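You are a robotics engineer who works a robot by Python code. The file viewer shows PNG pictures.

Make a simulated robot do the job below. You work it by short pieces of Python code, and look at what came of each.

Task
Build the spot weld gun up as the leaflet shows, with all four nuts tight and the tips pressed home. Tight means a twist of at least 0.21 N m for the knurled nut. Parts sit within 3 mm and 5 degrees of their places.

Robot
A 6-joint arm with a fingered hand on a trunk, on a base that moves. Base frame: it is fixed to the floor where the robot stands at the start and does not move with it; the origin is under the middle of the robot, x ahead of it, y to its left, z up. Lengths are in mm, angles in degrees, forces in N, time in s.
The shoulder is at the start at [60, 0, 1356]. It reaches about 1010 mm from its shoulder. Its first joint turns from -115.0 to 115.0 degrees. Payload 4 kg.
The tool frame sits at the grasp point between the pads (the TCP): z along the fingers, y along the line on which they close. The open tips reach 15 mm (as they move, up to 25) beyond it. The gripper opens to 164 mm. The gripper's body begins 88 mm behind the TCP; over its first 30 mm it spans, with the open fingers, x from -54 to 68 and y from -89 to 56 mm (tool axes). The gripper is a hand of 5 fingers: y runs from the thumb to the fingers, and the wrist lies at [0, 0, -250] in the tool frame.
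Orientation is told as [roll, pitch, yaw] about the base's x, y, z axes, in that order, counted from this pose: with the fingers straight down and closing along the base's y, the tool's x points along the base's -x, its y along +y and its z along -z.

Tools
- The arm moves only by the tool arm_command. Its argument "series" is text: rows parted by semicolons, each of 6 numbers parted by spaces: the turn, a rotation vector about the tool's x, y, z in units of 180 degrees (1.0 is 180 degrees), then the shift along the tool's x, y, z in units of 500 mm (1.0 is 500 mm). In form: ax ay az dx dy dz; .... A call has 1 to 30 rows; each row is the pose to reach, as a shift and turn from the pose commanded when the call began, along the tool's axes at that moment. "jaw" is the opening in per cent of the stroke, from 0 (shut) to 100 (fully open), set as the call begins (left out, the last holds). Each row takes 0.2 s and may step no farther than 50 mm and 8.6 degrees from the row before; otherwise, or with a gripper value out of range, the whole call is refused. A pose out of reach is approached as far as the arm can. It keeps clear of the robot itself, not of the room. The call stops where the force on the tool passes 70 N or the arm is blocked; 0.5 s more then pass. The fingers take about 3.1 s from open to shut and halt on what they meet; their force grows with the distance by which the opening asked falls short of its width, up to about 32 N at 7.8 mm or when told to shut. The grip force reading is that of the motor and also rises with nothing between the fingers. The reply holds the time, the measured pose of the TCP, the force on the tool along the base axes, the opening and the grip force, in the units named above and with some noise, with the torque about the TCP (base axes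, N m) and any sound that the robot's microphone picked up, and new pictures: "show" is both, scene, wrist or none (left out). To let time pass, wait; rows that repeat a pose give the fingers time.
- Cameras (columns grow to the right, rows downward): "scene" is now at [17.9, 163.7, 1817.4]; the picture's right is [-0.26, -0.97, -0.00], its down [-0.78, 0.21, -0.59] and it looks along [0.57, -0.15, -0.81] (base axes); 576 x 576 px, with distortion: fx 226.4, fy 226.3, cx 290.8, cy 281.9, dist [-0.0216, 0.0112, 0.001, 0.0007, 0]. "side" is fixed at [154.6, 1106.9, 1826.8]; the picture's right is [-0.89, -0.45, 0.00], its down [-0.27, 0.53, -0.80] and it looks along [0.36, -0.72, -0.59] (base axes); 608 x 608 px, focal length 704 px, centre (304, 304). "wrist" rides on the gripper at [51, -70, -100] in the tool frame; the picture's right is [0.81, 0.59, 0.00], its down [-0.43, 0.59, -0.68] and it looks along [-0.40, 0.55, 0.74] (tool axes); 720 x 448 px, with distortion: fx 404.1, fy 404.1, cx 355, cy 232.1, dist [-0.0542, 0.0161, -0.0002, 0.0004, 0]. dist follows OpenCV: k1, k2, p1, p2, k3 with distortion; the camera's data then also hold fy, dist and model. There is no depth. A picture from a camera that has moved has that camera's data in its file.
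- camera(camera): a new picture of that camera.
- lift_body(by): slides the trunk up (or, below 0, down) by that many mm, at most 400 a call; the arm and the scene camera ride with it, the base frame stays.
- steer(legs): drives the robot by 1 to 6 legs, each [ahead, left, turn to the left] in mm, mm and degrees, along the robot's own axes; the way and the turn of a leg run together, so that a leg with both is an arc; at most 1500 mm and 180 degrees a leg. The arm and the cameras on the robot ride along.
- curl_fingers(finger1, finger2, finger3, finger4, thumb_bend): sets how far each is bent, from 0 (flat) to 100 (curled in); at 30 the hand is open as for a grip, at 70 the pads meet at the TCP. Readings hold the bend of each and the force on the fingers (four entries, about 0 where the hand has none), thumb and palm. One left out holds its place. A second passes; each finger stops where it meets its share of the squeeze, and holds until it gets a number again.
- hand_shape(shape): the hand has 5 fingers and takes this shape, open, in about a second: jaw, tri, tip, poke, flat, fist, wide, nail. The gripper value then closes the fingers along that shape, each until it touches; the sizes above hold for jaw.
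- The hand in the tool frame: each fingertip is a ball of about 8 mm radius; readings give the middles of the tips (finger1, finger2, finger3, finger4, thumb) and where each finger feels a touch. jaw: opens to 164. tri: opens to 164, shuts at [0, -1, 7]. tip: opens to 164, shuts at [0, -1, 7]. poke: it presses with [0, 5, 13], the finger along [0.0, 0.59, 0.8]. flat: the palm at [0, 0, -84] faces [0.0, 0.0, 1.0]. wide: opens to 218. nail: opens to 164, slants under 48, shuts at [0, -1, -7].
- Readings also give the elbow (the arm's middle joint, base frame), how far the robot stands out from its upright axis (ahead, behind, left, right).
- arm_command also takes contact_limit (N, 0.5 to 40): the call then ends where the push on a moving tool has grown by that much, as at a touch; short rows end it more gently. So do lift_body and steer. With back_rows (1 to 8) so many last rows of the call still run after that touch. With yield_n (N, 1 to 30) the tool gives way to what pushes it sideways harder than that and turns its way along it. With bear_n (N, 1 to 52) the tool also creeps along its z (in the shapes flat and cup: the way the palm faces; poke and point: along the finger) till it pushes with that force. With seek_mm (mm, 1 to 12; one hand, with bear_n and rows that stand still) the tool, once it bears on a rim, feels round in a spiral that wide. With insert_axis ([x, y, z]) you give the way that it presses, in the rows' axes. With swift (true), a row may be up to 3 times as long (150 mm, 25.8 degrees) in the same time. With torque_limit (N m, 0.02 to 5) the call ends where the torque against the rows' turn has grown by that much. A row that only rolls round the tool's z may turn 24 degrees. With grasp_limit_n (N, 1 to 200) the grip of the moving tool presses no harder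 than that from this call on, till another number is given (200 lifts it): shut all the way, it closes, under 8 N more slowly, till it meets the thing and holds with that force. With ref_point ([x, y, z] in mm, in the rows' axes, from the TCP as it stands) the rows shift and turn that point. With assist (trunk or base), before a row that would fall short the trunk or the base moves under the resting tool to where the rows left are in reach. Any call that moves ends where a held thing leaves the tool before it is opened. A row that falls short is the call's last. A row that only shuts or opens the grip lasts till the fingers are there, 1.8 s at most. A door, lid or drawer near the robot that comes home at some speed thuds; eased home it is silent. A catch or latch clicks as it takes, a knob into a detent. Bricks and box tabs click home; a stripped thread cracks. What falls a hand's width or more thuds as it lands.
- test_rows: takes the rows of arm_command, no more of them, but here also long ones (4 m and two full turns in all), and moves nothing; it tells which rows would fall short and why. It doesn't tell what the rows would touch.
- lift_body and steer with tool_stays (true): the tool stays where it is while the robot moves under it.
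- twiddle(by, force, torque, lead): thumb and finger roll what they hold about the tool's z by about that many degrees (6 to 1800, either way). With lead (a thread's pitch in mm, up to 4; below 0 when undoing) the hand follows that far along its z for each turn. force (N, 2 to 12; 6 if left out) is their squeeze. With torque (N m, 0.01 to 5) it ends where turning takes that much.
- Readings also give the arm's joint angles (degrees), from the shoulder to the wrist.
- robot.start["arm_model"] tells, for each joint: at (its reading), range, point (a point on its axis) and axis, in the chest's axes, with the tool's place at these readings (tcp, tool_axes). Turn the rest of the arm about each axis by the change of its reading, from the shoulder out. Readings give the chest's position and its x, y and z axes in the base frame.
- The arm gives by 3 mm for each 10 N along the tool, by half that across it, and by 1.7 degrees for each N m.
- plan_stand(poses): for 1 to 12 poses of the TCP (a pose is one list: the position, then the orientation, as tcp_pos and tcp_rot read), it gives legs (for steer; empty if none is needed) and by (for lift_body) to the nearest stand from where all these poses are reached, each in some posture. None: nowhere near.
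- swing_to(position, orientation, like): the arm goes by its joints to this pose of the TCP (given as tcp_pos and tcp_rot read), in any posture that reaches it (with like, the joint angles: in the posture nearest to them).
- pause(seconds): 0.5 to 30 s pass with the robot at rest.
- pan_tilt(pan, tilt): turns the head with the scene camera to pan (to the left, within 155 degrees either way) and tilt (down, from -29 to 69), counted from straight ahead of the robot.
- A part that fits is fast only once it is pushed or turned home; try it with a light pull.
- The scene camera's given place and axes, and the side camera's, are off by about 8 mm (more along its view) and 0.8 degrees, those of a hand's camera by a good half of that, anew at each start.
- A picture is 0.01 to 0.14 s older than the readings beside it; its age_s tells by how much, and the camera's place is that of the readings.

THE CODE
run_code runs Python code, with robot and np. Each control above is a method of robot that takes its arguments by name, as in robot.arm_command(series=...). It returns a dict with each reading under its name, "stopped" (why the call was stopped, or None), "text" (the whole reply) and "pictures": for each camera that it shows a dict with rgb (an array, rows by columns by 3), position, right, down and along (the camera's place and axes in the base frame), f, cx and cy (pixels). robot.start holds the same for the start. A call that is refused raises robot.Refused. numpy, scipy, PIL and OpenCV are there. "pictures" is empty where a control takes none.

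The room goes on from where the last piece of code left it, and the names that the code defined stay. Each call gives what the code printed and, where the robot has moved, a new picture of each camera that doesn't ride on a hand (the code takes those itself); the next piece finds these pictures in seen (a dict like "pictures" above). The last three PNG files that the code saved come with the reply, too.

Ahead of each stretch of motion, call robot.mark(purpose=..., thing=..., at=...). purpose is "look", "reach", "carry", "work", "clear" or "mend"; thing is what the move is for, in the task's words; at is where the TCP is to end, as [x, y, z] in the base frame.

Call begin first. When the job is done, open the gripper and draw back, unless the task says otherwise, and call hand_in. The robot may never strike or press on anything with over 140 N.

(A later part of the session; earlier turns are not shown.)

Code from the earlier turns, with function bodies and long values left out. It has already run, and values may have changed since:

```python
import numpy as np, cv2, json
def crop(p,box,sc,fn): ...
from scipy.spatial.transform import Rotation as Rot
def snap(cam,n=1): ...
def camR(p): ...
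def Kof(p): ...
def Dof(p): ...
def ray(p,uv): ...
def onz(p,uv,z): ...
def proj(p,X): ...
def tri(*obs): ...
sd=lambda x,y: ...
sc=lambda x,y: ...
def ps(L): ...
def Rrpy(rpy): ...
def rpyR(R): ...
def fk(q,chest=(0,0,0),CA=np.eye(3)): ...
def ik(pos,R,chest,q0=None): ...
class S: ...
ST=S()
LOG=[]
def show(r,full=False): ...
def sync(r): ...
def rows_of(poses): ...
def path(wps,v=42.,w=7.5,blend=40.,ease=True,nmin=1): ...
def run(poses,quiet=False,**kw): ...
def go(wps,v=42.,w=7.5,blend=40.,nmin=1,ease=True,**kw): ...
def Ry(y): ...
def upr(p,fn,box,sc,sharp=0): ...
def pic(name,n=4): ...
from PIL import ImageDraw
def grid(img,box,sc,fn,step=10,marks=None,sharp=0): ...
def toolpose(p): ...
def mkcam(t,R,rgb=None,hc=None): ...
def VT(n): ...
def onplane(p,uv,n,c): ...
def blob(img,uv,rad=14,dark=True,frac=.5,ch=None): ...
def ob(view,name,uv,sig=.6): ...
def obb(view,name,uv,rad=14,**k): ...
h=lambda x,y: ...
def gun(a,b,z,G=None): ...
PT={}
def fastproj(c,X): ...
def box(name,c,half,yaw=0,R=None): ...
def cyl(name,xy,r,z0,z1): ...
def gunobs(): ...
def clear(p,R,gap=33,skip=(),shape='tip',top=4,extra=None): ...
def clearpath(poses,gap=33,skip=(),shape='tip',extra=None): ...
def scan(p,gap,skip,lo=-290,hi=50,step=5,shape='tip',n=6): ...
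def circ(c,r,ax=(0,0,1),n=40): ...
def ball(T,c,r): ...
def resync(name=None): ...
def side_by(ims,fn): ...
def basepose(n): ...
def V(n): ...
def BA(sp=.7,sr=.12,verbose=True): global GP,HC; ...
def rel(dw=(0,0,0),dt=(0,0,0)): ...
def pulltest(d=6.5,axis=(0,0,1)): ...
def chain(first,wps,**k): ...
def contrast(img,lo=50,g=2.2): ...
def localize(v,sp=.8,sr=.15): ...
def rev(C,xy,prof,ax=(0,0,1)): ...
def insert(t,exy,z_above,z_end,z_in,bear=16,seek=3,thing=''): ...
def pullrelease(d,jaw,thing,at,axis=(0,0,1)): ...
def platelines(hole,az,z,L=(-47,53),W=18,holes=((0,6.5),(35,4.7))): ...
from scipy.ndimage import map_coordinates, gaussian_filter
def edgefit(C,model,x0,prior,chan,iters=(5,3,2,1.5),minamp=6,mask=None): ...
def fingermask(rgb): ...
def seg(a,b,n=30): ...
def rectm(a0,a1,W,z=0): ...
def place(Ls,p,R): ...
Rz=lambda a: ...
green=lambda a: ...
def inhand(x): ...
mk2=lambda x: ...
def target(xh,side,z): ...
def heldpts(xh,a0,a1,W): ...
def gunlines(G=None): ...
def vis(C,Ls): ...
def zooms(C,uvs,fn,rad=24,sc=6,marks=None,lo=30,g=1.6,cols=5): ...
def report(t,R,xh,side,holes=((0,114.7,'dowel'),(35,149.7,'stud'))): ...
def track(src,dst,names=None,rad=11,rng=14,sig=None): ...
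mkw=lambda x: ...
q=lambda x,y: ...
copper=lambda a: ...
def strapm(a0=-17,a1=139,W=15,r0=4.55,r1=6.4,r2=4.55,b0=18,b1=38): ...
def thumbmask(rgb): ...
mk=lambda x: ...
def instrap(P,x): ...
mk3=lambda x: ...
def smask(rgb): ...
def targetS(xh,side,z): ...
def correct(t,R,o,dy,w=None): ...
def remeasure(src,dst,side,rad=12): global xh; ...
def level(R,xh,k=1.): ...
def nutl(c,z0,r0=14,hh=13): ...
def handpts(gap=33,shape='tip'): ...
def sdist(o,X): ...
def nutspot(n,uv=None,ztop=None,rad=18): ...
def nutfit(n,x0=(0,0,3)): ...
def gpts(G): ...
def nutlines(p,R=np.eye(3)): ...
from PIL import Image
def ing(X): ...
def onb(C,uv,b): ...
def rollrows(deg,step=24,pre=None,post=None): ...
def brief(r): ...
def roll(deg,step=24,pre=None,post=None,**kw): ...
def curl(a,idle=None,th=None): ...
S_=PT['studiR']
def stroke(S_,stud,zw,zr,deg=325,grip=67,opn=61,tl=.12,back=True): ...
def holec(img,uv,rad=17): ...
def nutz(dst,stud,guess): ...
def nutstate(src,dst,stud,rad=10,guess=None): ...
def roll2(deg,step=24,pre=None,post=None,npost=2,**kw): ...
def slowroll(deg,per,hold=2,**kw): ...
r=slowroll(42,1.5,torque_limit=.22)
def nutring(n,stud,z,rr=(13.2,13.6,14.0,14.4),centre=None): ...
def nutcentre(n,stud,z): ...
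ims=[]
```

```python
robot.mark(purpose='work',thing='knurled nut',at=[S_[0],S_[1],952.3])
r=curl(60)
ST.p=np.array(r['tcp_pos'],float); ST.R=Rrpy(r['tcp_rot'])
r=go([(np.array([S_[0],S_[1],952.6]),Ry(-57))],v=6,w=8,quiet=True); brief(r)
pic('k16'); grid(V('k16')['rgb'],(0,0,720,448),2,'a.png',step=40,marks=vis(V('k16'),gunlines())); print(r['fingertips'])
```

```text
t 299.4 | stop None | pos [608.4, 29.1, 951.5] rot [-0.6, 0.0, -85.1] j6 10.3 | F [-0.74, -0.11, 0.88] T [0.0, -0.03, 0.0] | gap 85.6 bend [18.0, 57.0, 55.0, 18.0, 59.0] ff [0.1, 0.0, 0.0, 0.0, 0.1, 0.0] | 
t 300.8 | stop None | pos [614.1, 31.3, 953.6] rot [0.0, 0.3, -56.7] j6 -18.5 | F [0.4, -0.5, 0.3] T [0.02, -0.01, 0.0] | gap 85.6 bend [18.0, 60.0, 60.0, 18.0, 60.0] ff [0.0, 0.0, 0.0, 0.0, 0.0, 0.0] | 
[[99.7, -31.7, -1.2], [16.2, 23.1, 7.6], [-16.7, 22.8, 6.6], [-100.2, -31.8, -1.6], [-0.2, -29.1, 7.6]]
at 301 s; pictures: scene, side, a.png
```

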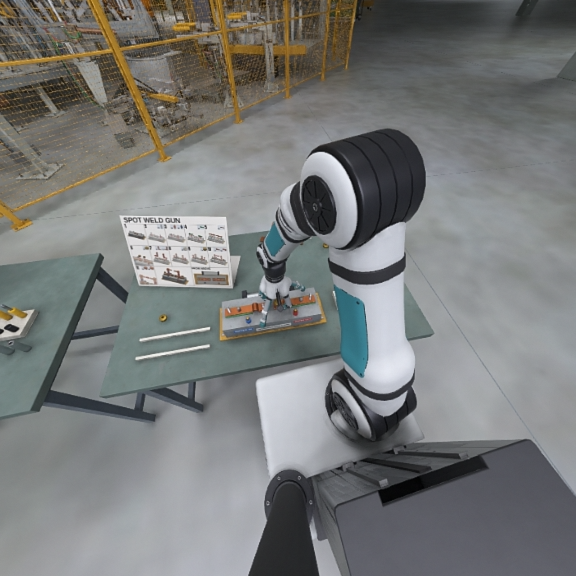

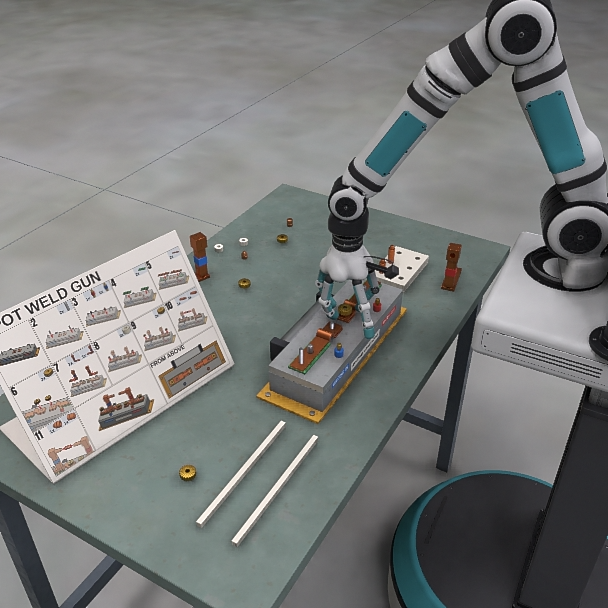

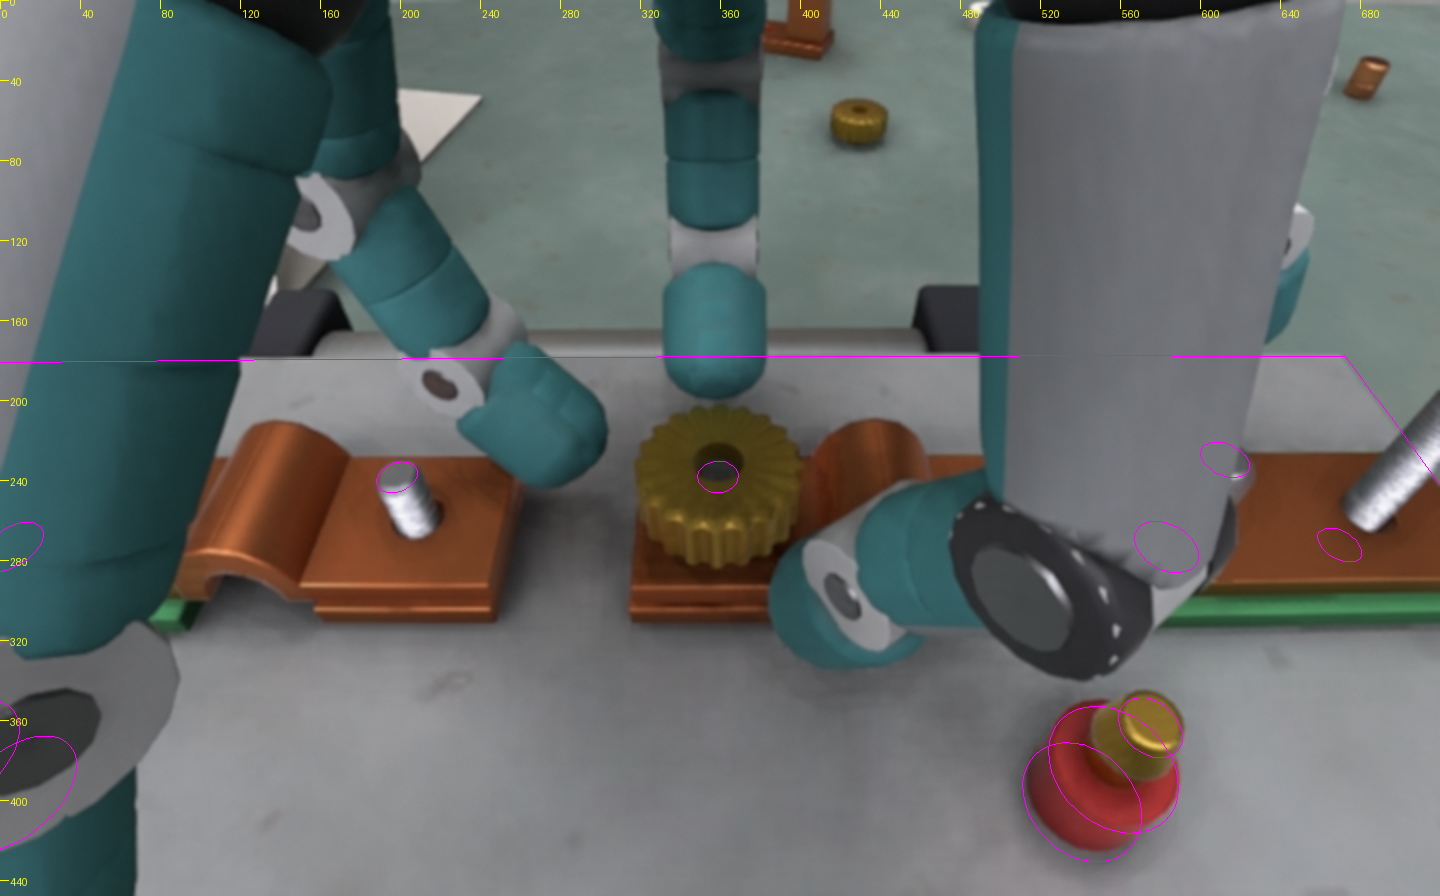

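```python
r=run([(rel(dw=(-.6,0,-.8)),ST.R)]*2,jaw=0,grasp_limit_n=22,quiet=True); brief(r); print(r['shape'],r['fingertips'],r.get('touch'),r['gripper_force'])
```

```text
t 302.5 | stop None | pos [613.0, 31.6, 953.5] rot [0.1, 0.3, -56.9] j6 -18.2 | F [1.3, 0.4, -0.2] T [0.0, -0.02, 0.01] | gap 20.0 bend [15.0, 65.0, 64.0, 16.0, 65.0] ff [0.0, 8.8, 10.3, 0.1, 15.1, 0.1] | 
tip [[101.4, -33.3, -0.7], [11.4, 15.9, 6.6], [-12.4, 16.4, 7.0], [-101.0, -33.5, -2.0], [0.2, -16.6, 6.9]] [None, [7.0, 9.5, 7.0], [-8.0, 11.8, 6.7], None, [-0.5, -12.2, 6.4]] 15.3
at 302 s; pictures: scene, side
```

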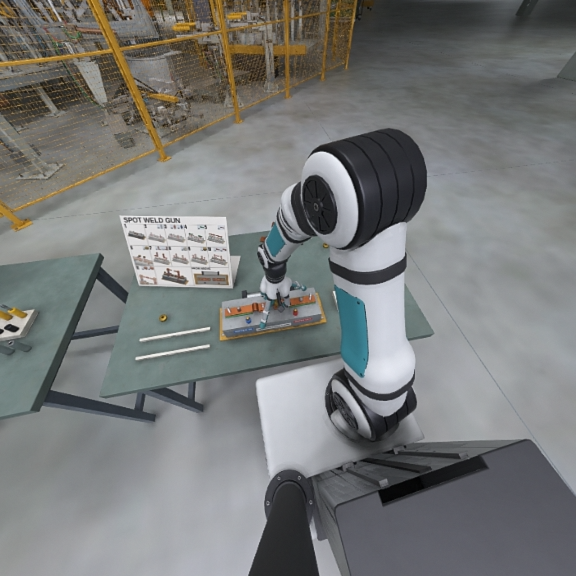

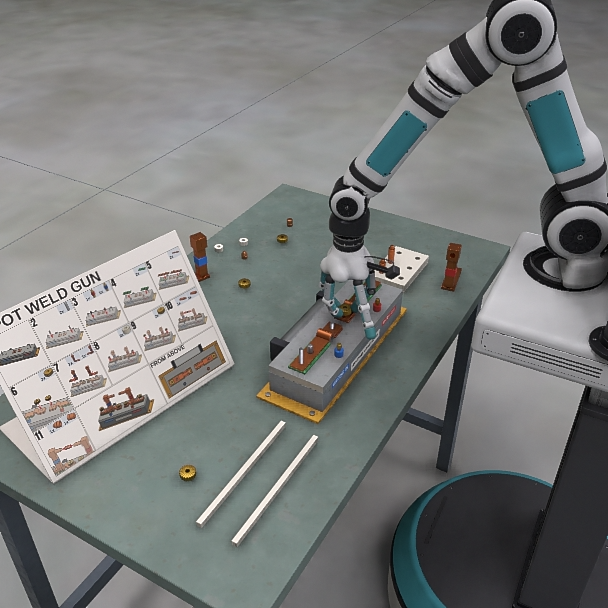

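```python
r=robot.curl_fingers(finger1=18,finger4=18); LOG.append(r); ST.r=r; brief(r); print(r['shape'],r['fingertips'],r.get('touch'),r['gripper_force'])
pic('k17'); grid(V('k17')['rgb'],(240,130,480,350),4,'b.png',step=20)
```

```text
t 303.4 | stop None | pos [613.0, 31.6, 953.5] rot [0.1, 0.2, -56.9] j6 -18.2 | F [0.29, -0.24, -0.15] T [-0.03, -0.03, -0.02] | gap 90.3 bend [15.0, 65.0, 64.0, 19.0, 65.0] ff [0.0, 8.5, 10.3, 0.0, 15.0, 0.0] | 
fingers [[103.5, -32.6, -3.7], [11.4, 15.9, 6.6], [-12.4, 16.4, 7.0], [-98.9, -32.6, -0.8], [0.2, -16.6, 6.9]] [None, [7.1, 10.1, 6.3], [-7.8, 12.5, 7.0], None, [-0.7, -12.5, 7.1]] 17.2
at 303 s; pictures: scene, side, b.png
```

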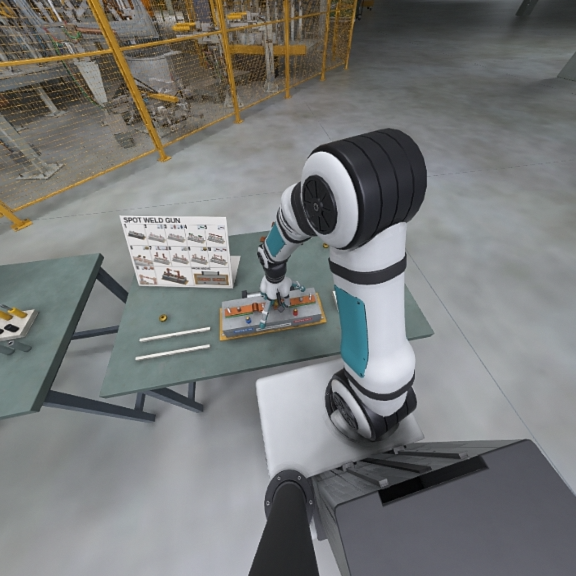

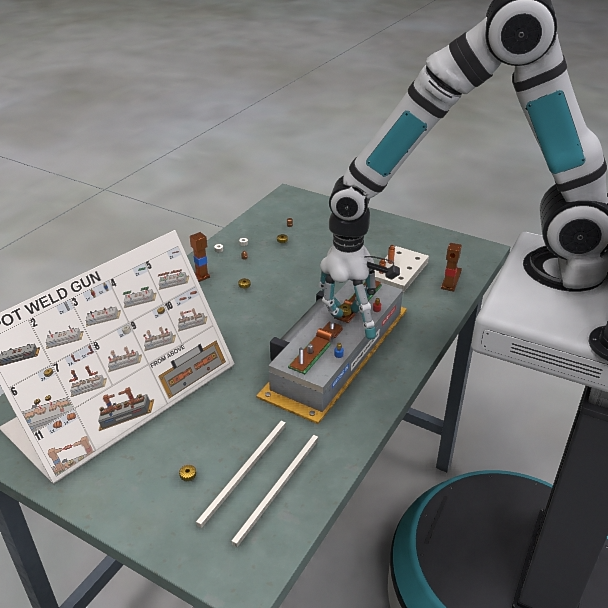

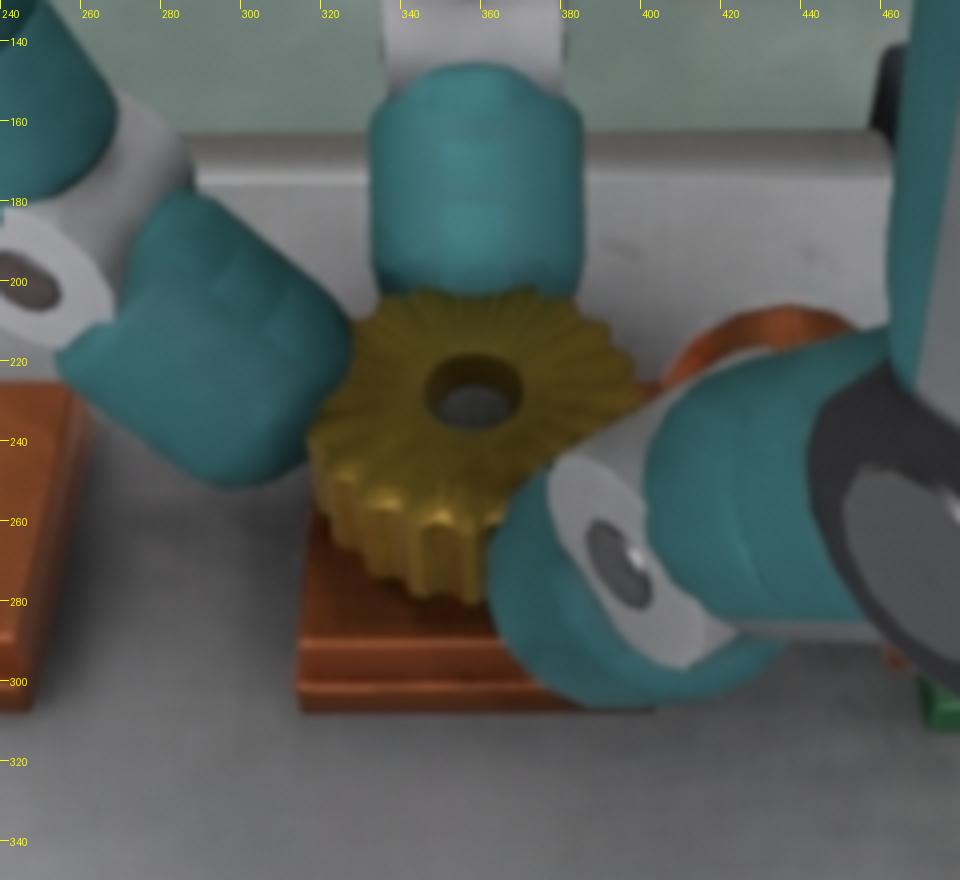

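```python
r=slowroll(42,2,hold=0,torque_limit=.28); print(r['text'])
pic('k18'); 
W=Image.new('RGB',(1600,800)); W.paste(grid(V('k17')['rgb'],(260,130,460,330),4,None,step=20),(0,0)); W.paste(grid(V('k18')['rgb'],(260,130,460,330),4,None,step=20),(800,0)); W.save('b.png')
ims=[]
for n,z in [('k16',946.8),('k17',946.8),('k18',946.8)]:
    ce=nutcentre(n,'studiR',z); print(n,ce); ims.append(nutring(n,'studiR',z,centre=ce))
Image.fromarray(np.clip(np.concatenate(ims)*1.5,0,255).astype(np.uint8)).resize((1440,900),Image.BICUBIC).save('a.png')
```

```text
t 310.3 | stop None | pos [612.8, 34.1, 951.4] rot [0.0, -0.2, -98.7] j6 25.0 | F [-1.3, 4.2, -0.3] T [-0.05, 0.03, 0.07] | gap 90.4 bend [15.0, 67.0, 65.0, 19.0, 65.0] ff [0.0, 8.1, 11.8, 0.0, 13.8, 0.0] | 
t: 310.3
tcp_pos: [612.8, 34.1, 951.4]
tcp_rot: [0.0, -0.2, -98.7]
ft_force: [-1.3, 4.2, -0.3]
torque: [-0.05, 0.03, 0.07]
finger_gap: 90.4
gripper_force: 17.0
shape: fingers
bend: [15.0, 67.0, 65.0, 19.0, 65.0]
finger forces: [0.0, 8.1, 11.8, 0.0, 13.8, 0.0]
fingertips: [[104.0, -33.3, -4.3], [14.4, 9.9, 6.0], [-7.4, 18.0, 7.0], [-98.9, -32.6, -0.8], [-0.5, -16.1, 6.2]]
touch: [-, [9.4, 7.4, 5.8], [-5.1, 13.6, 6.6], -, [-0.4, -11.6, 6.1]]
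joint angles: [-15.8, 19.5, 0.0, 128.4, -0.3, 32.1, 25.0]
elbow: [373.9, -34.2, 1525.1]
joints allow a turn about the tool's z of: [140.0, -190.0]
trunk travel left (down, up): [-733.0, 257.0]
robot x, y, heading: [161.5, -77.4, 0.0]
stands out: [506.0, 343.0, 318.0, 319.0]
chest position: [164.6, -75.7, 1204.3]
chest axes: [[1.0, 0.0005, -0.0011], [-0.0005, 1.0, -0.0017], [0.0011, 0.0017, 1.0]]
head pan, tilt: [-14.9, 53.9]
k16 [613.11  30.87 946.8 ]
k17 [612.97  30.84 946.8 ]
k18 [612.37  32.33 946.8 ]
at 310 s; pictures: scene, side, b.png, a.png
```

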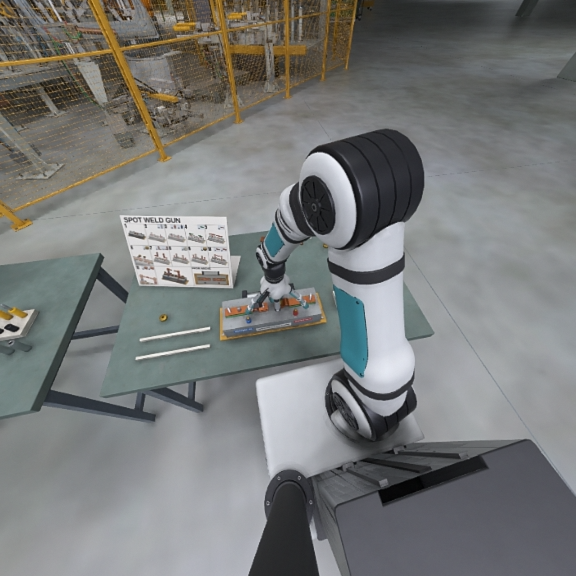

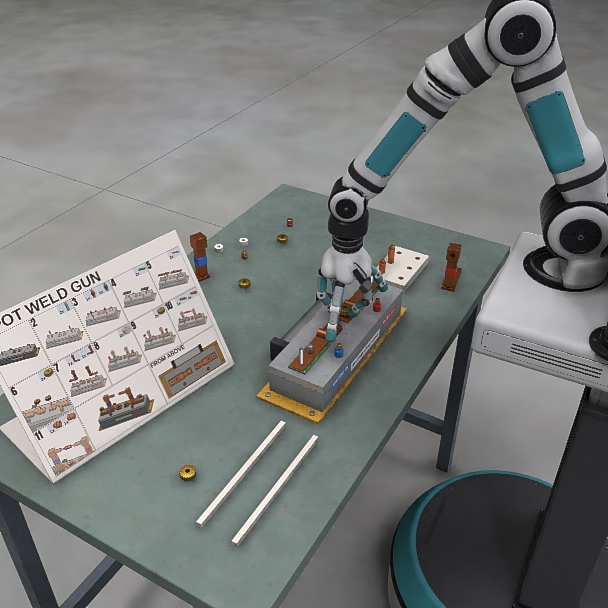

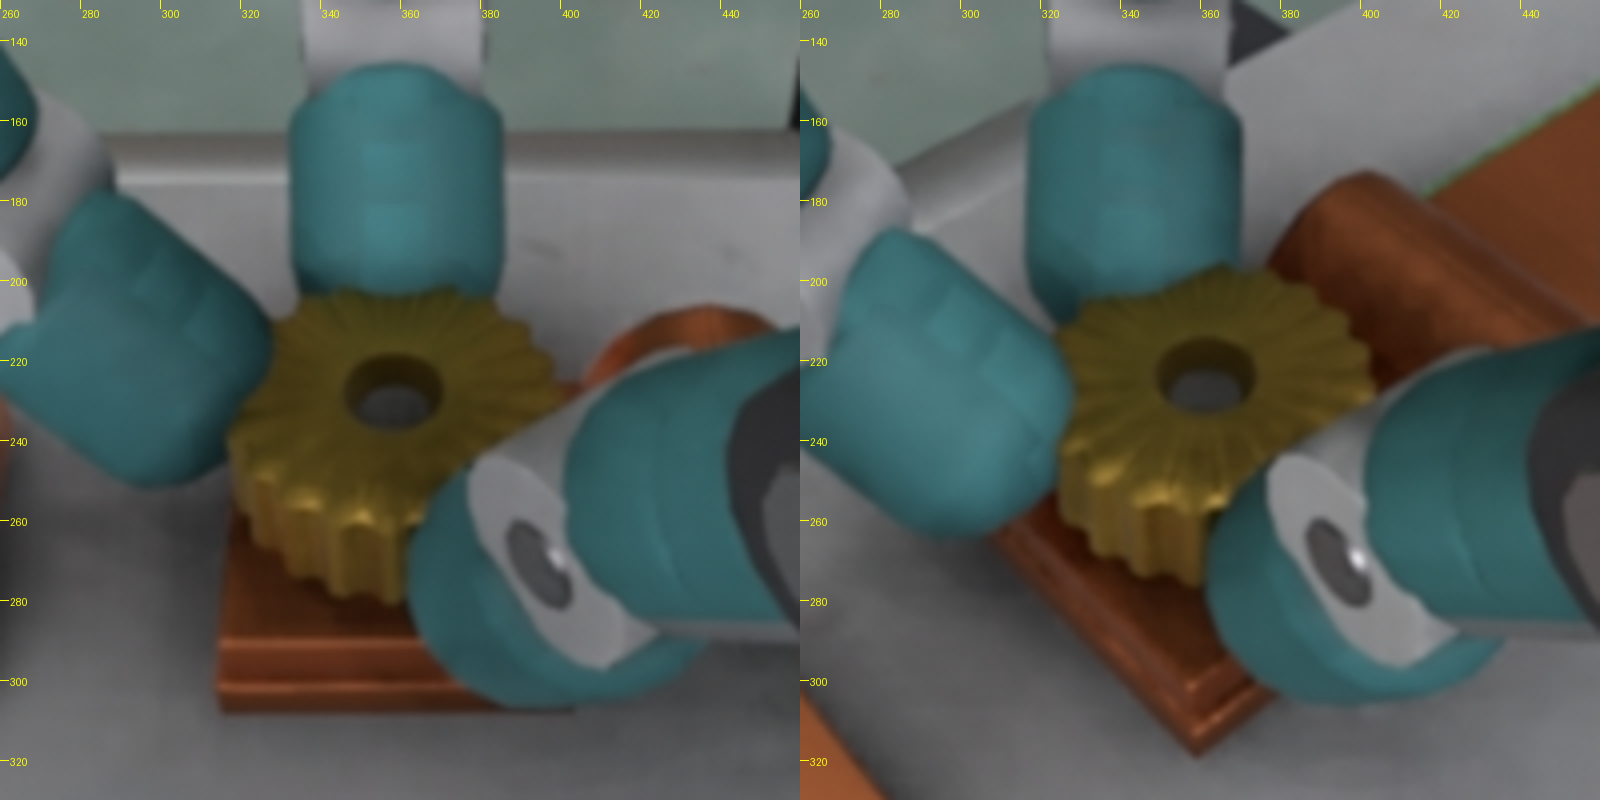

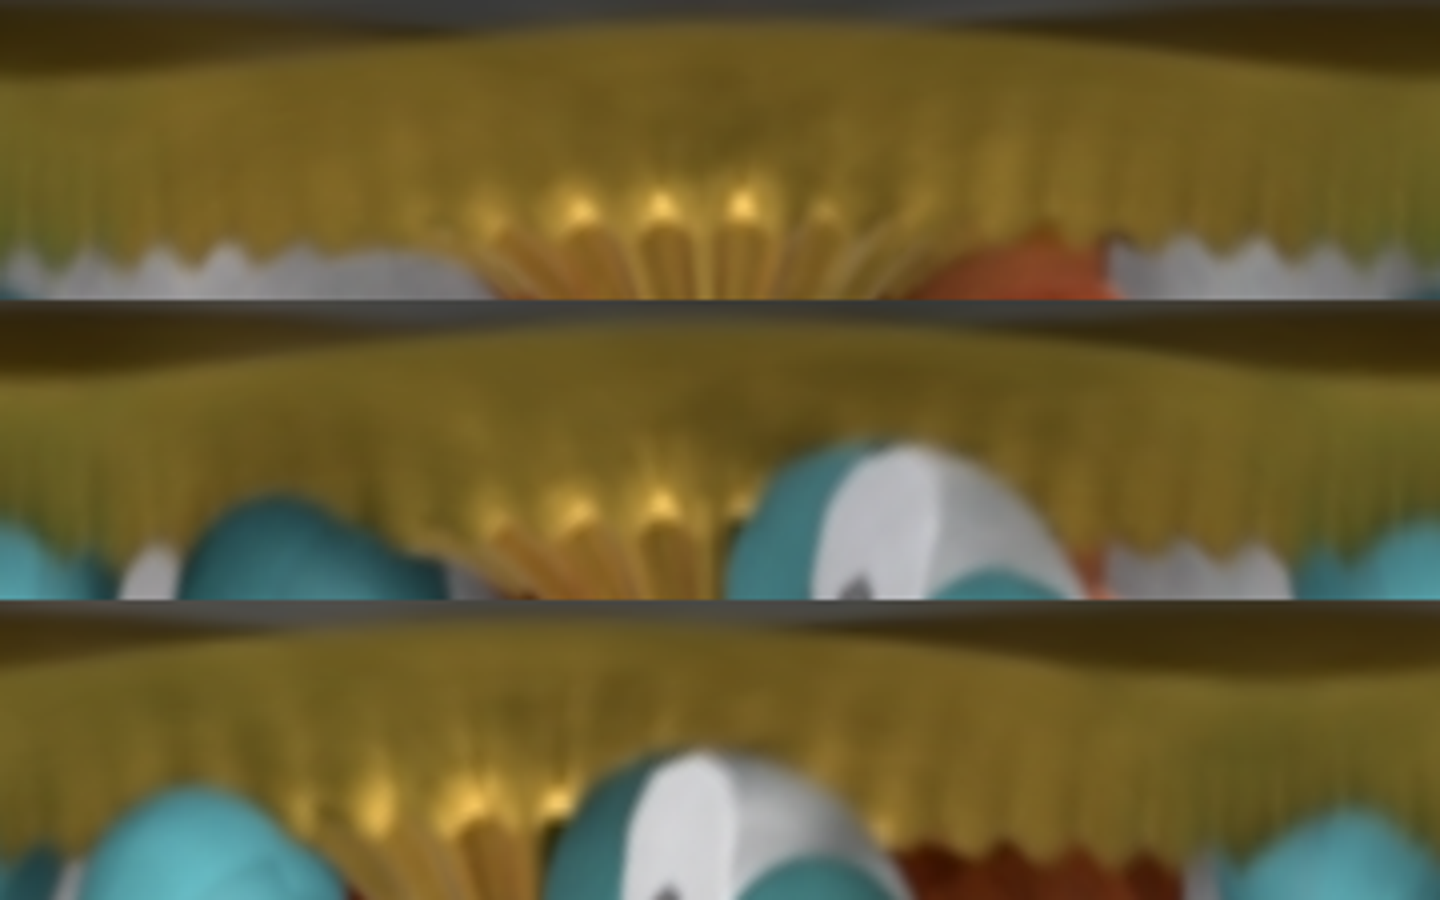

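```python
r=robot.camera(camera='wrist'); print({k:v for k,v in r.items() if k!='pictures'})
ims=[]
for n in ['k12','k14','k16','k17','k18']:
    C=V(n); S2=nutcentre(n,'studiR',946.8 if n!='k12' else 947.45); u=fastproj(C,S2[None])[0]; a=grid(np.clip(C['rgb']*(1.0 if n=='k12' else 2.0),0,255).astype(np.uint8),(int(u[0])-16,int(u[1])-16,int(u[0])+16,int(u[1])+16),10,None,step=4); ims.append(a); print(n,u)
W=Image.new('RGB',(1600,320)); [W.paste(a,(320*i,0)) for i,a in enumerate(ims)]; W.save('a.png')
```

```text
{'stopped': None, 'text': 'taken', 'taken': ''}
k12 [357.91 243.62]
k14 [357.4  230.88]
k16 [359.88 234.  ]
k17 [358.65 231.06]
k18 [361.69 227.02]
at 310 s; pictures: a.png
```

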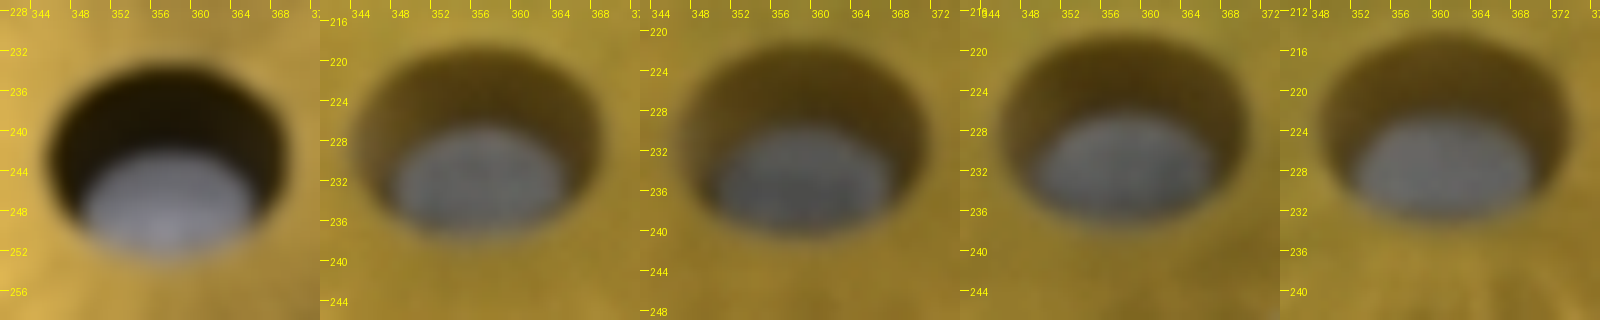

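```python
def holefit(n,stud,z,x0=None):
    C=V(n); S_=PT[stud]
    ch=lambda a:a[...,0]-.35*a[...,2]
    G=gaussian_filter(ch(C['rgb'].astype(float)),.5); th=np.radians(np.arange(0,360,6.)); best=[]
    for dx in np.arange(-3,3.01,.15):
        for dy in np.arange(-3,3.01,.15):
            def ring(r_):
                u=fastproj(C,np.c_[S_[0]+dx+r_*np.cos(th),S_[1]+dy+r_*np.sin(th),np.full(len(th),z)]); return map_coordinates(G,[u[:,1]-.5,u[:,0]-.5],order=1)
            best.append((np.sqrt(np.maximum(ring(4.55)-ring(3.8),0)).mean(),dx,dy))
    _,dx,dy=max(best); return np.array([S_[0]+dx,S_[1]+dy,z])
ims=[]
for n in ['k14','k15','k16','k17','k18']:
    ce=holefit(n,'studiR',947.3); t,R=basepose(n); print(n,ce,R.T@(ce-t)); ims.append(nutring(n,'studiR',947.3,centre=ce)[35:])
im=Image.fromarray(np.clip(np.concatenate(ims)*1.7,0,255).astype(np.uint8)).resize((1440,1000),Image.BICUBIC); d=ImageDraw.Draw(im)
for k in range(20): d.line([(k*72,0),(k*72,1000)],fill=(255,0,255))
im.save('a.png')
```

```text
k14 [613.02  31.22 947.3 ] [-0.95  0.99  5.56]
k15 [612.57  30.92 947.3 ] [1.85 7.17 4.71]
k16 [614.07  30.92 947.3 ] [-1.28 -0.13  6.2 ]
k17 [613.92  30.92 947.3 ] [-1.49  0.93  5.81]
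k18 [613.02  31.67 947.3 ] [-2.68  0.53  4.18]
at 310 s; pictures: a.png
```

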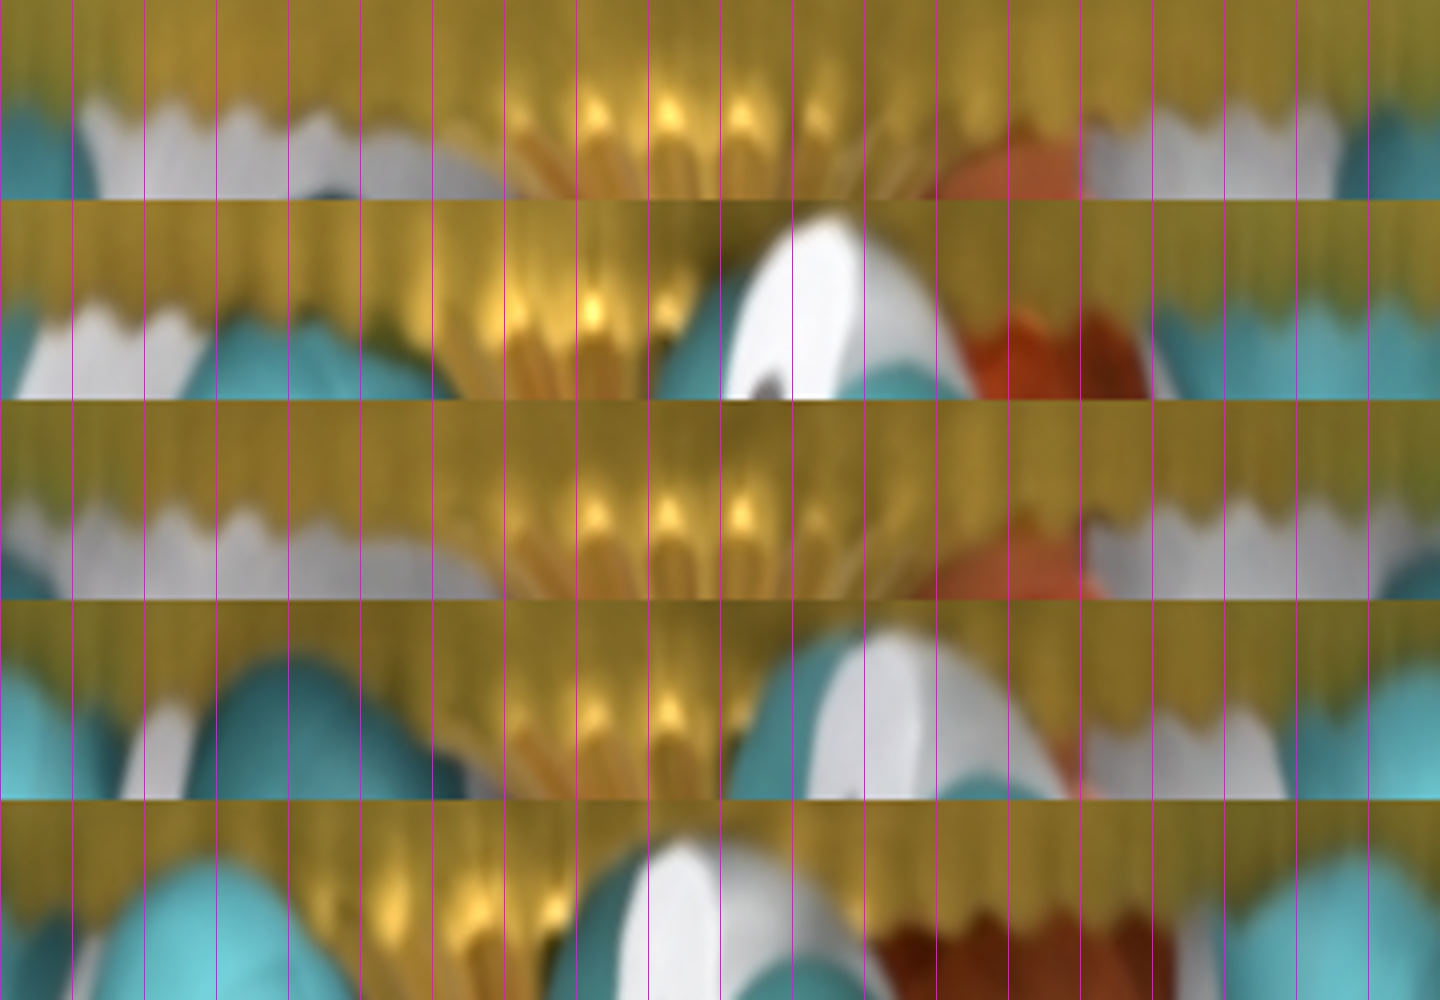

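```python
def tq(r,nut=None):
    F=np.array(r.get('mean force',r['ft_force'])); T=np.array(r['torque']); d=(np.array(r['tcp_pos'])-(S_ if nut is None else nut))/1000
    return T[2]+d[0]*F[1]-d[1]*F[0]
def plainroll(deg,per=2,hold=2,**kw):
    a=list(np.arange(per,deg+1e-6,per)); a+= [a[-1]]*hold
    r=robot.arm_command(series=';'.join('0 0 %.6f 0 0 0'%(x/180) for x in a),**kw); LOG.append(r)
    if r['stopped'] is None: ST.R=ST.R@Rot.from_rotvec([0,0,np.radians(a[-1])]).as_matrix(); ST.r=r
    else: sync(r)
    brief(r); print('   torque on nut %.3f'%tq(r),r['fingertips'][1:3],r['fingertips'][4],r['ft_force']); return r
r=plainroll(6,2,1)
pic('k19'); ce=holefit('k19','studiR',947.3)
ims=[nutring('k18','studiR',947.3,centre=holefit('k18','studiR',947.3))[35:],nutring('k19','studiR',947.3,centre=ce)[35:]]
im=Image.fromarray(np.clip(np.concatenate(ims)*1.7,0,255).astype(np.uint8)).resize((1440,400),Image.BICUBIC); d=ImageDraw.Draw(im)
for k in range(20): d.line([(k*72,0),(k*72,1000)],fill=(255,0,255))
im.save('a.png')
```

```text
t 311.2 | stop None | pos [612.7, 33.9, 951.1] rot [-0.1, 0.0, -105.0] j6 30.4 | F [0.2, 5.3, 0.8] T [-0.03, 0.01, 0.13] | gap 90.4 bend [15.0, 67.0, 65.0, 19.0, 65.0] ff [0.0, 9.1, 11.0, 0.1, 13.2, 0.0] | 
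   torque on nut 0.129 [[15.6, 7.5, 4.5], [-3.6, 18.5, 6.7]] [-0.5, -16.1, 6.2] [0.2, 5.3, 0.8]
at 311 s; pictures: scene, side, a.png
```

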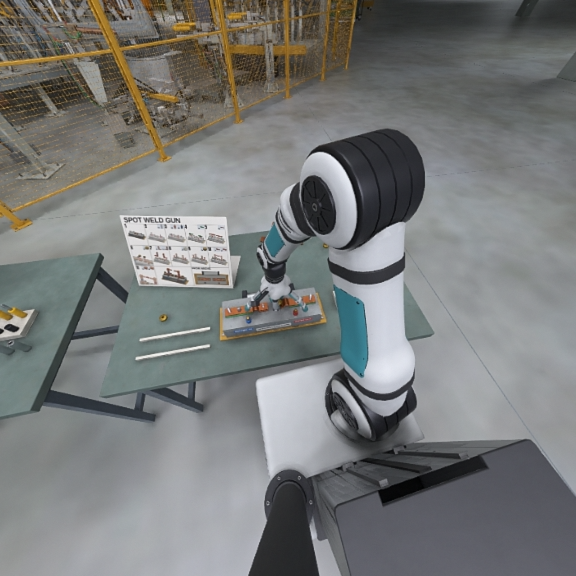

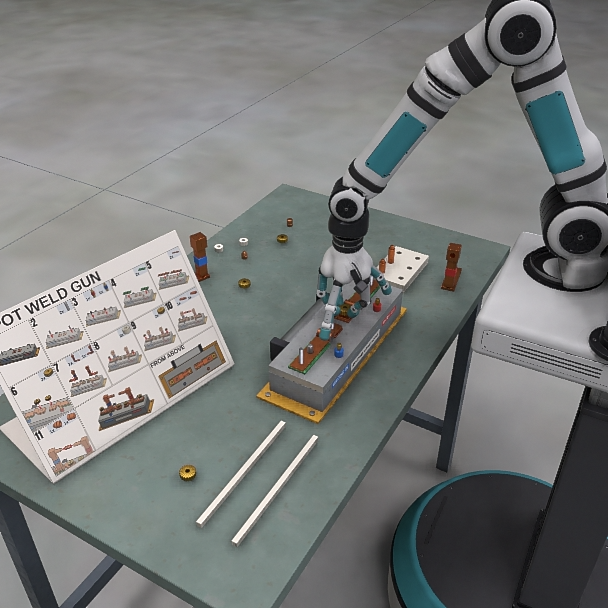

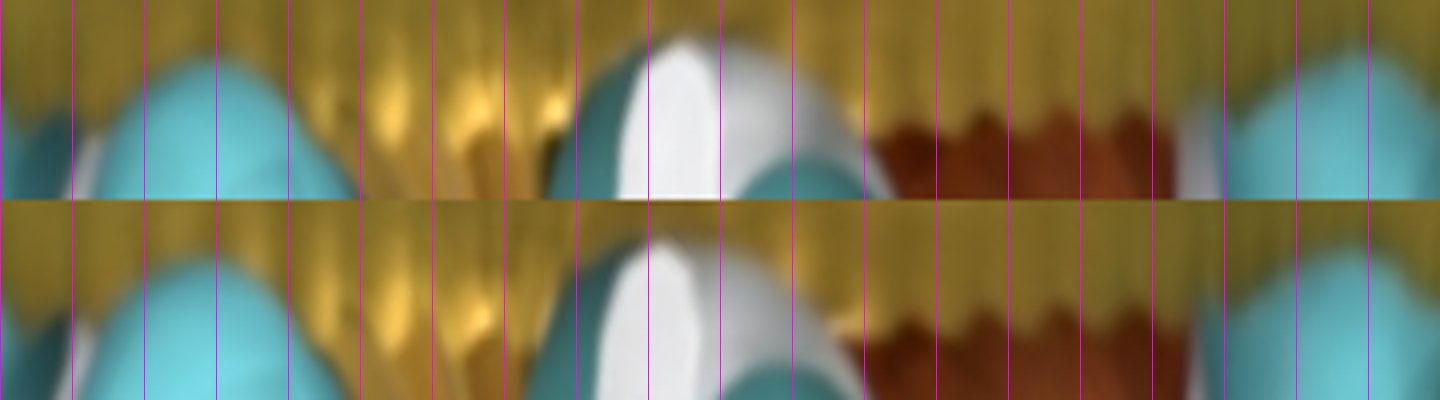

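```python
r=curl(61)
ST.p=(np.array(r['tcp_pos'],float)+np.array(LOG[-2]['tcp_pos']))/2; ST.R=Rrpy(r['tcp_rot'])
R1=Ry(-61); p1=np.array([S_[0],S_[1],951.3])-R1@np.array([2.5,0,0])
r=go([(p1,R1)],v=6,w=8,quiet=True); brief(r)
pic('k20'); ce=holefit('k20','studiR',947.3); t,R=basepose('k20'); print('nut in tool',R.T@(ce-t))
grid(V('k20')['rgb'],(0,0,720,448),2,'a.png',step=40,marks=vis(V('k20'),gunlines()))
```

```text
t 312.5 | stop None | pos [613.0, 31.3, 951.8] rot [-0.1, 0.0, -105.0] j6 30.5 | F [0.32, 1.58, 0.03] T [0.01, -0.02, 0.04] | gap 85.2 bend [18.0, 61.0, 61.0, 19.0, 61.0] ff [0.0, 0.1, 2.7, 0.0, 0.1, 0.1] | 
t 314.3 | stop None | pos [612.5, 26.4, 952.9] rot [0.0, -0.1, -61.0] j6 -14.1 | F [-0.5, -0.5, 0.3] T [0.06, -0.01, -0.03] | gap 85.2 bend [18.0, 61.0, 61.0, 19.0, 61.0] ff [0.0, 0.0, 0.0, 0.0, 0.1, 0.0] | 
nut in tool [2.92 2.   5.65]
at 314 s; pictures: scene, side, a.png
```

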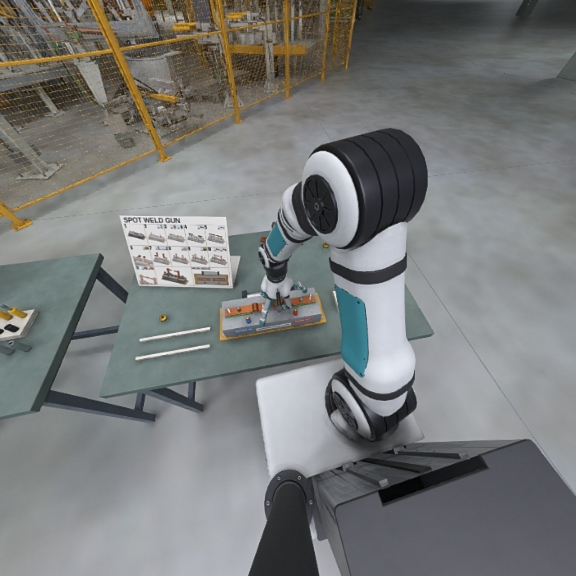

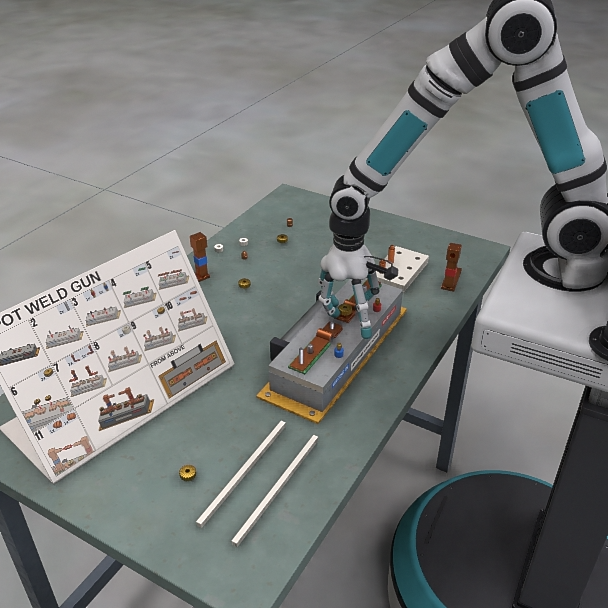

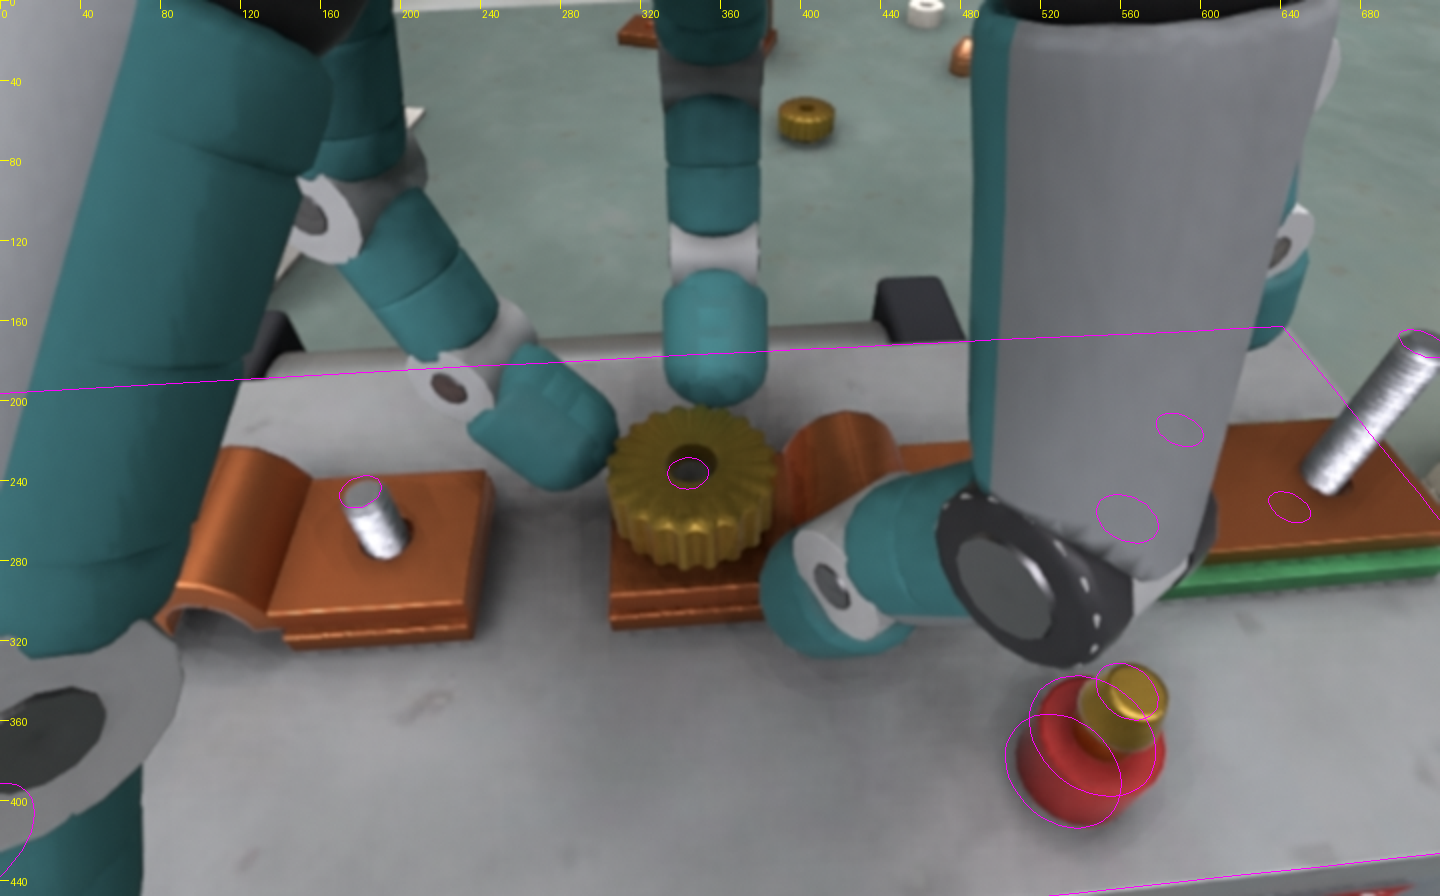

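```python
r=run([(rel(dt=(0,1.5,2.2)),ST.R)]*8,jaw=0,grasp_limit_n=200,quiet=True); brief(r); print(r['fingertips'],r.get('touch'),r['gripper_force'],tq(r))
r=robot.curl_fingers(finger1=18,finger4=18); LOG.append(r); ST.r=r; brief(r); print(r['fingertips'],r['gripper_force'],tq(r))
pic('k21'); ce=holefit('k21','studiR',947.3); t,R=basepose('k21'); print('nut in tool',R.T@(ce-t))
grid(V('k21')['rgb'],(240,130,480,350),4,'a.png',step=20)
```

```text
t 316.4 | stop None | pos [615.0, 30.0, 949.6] rot [-0.2, 0.0, -61.3] j6 -13.7 | F [-1.47, 1.68, 0.39] T [0.08, -0.03, -0.06] | gap 22.6 bend [23.0, 65.0, 66.0, 22.0, 64.0] ff [0.1, 19.6, 17.5, 0.1, 29.7, 0.0] | 
[[93.6, -30.7, 3.7], [11.0, 16.0, 6.1], [-10.5, 12.7, 6.1], [-94.6, -31.4, 2.1], [0.3, -16.8, 5.7]] [None, [8.2, 11.9, 6.5], [-6.7, 9.6, 6.3], None, [-1.0, -13.0, 5.8]] 31.7 -0.057972046599352164
t 317.3 | stop None | pos [615.0, 29.9, 949.6] rot [-0.2, 0.0, -61.3] j6 -13.7 | F [-1.63, 1.84, -0.03] T [0.04, 0.03, -0.1] | gap 85.8 bend [18.0, 65.0, 66.0, 18.0, 64.0] ff [0.0, 20.0, 17.8, 0.1, 29.7, 0.1] | 
[[100.1, -32.1, -0.6], [11.0, 16.0, 6.1], [-10.3, 12.9, 5.9], [-99.5, -32.5, -1.5], [0.3, -16.8, 5.7]] 33.6 -0.0979663197736857
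nut in tool [1.67 0.95 1.98]
at 317 s; pictures: scene, side, a.png
```

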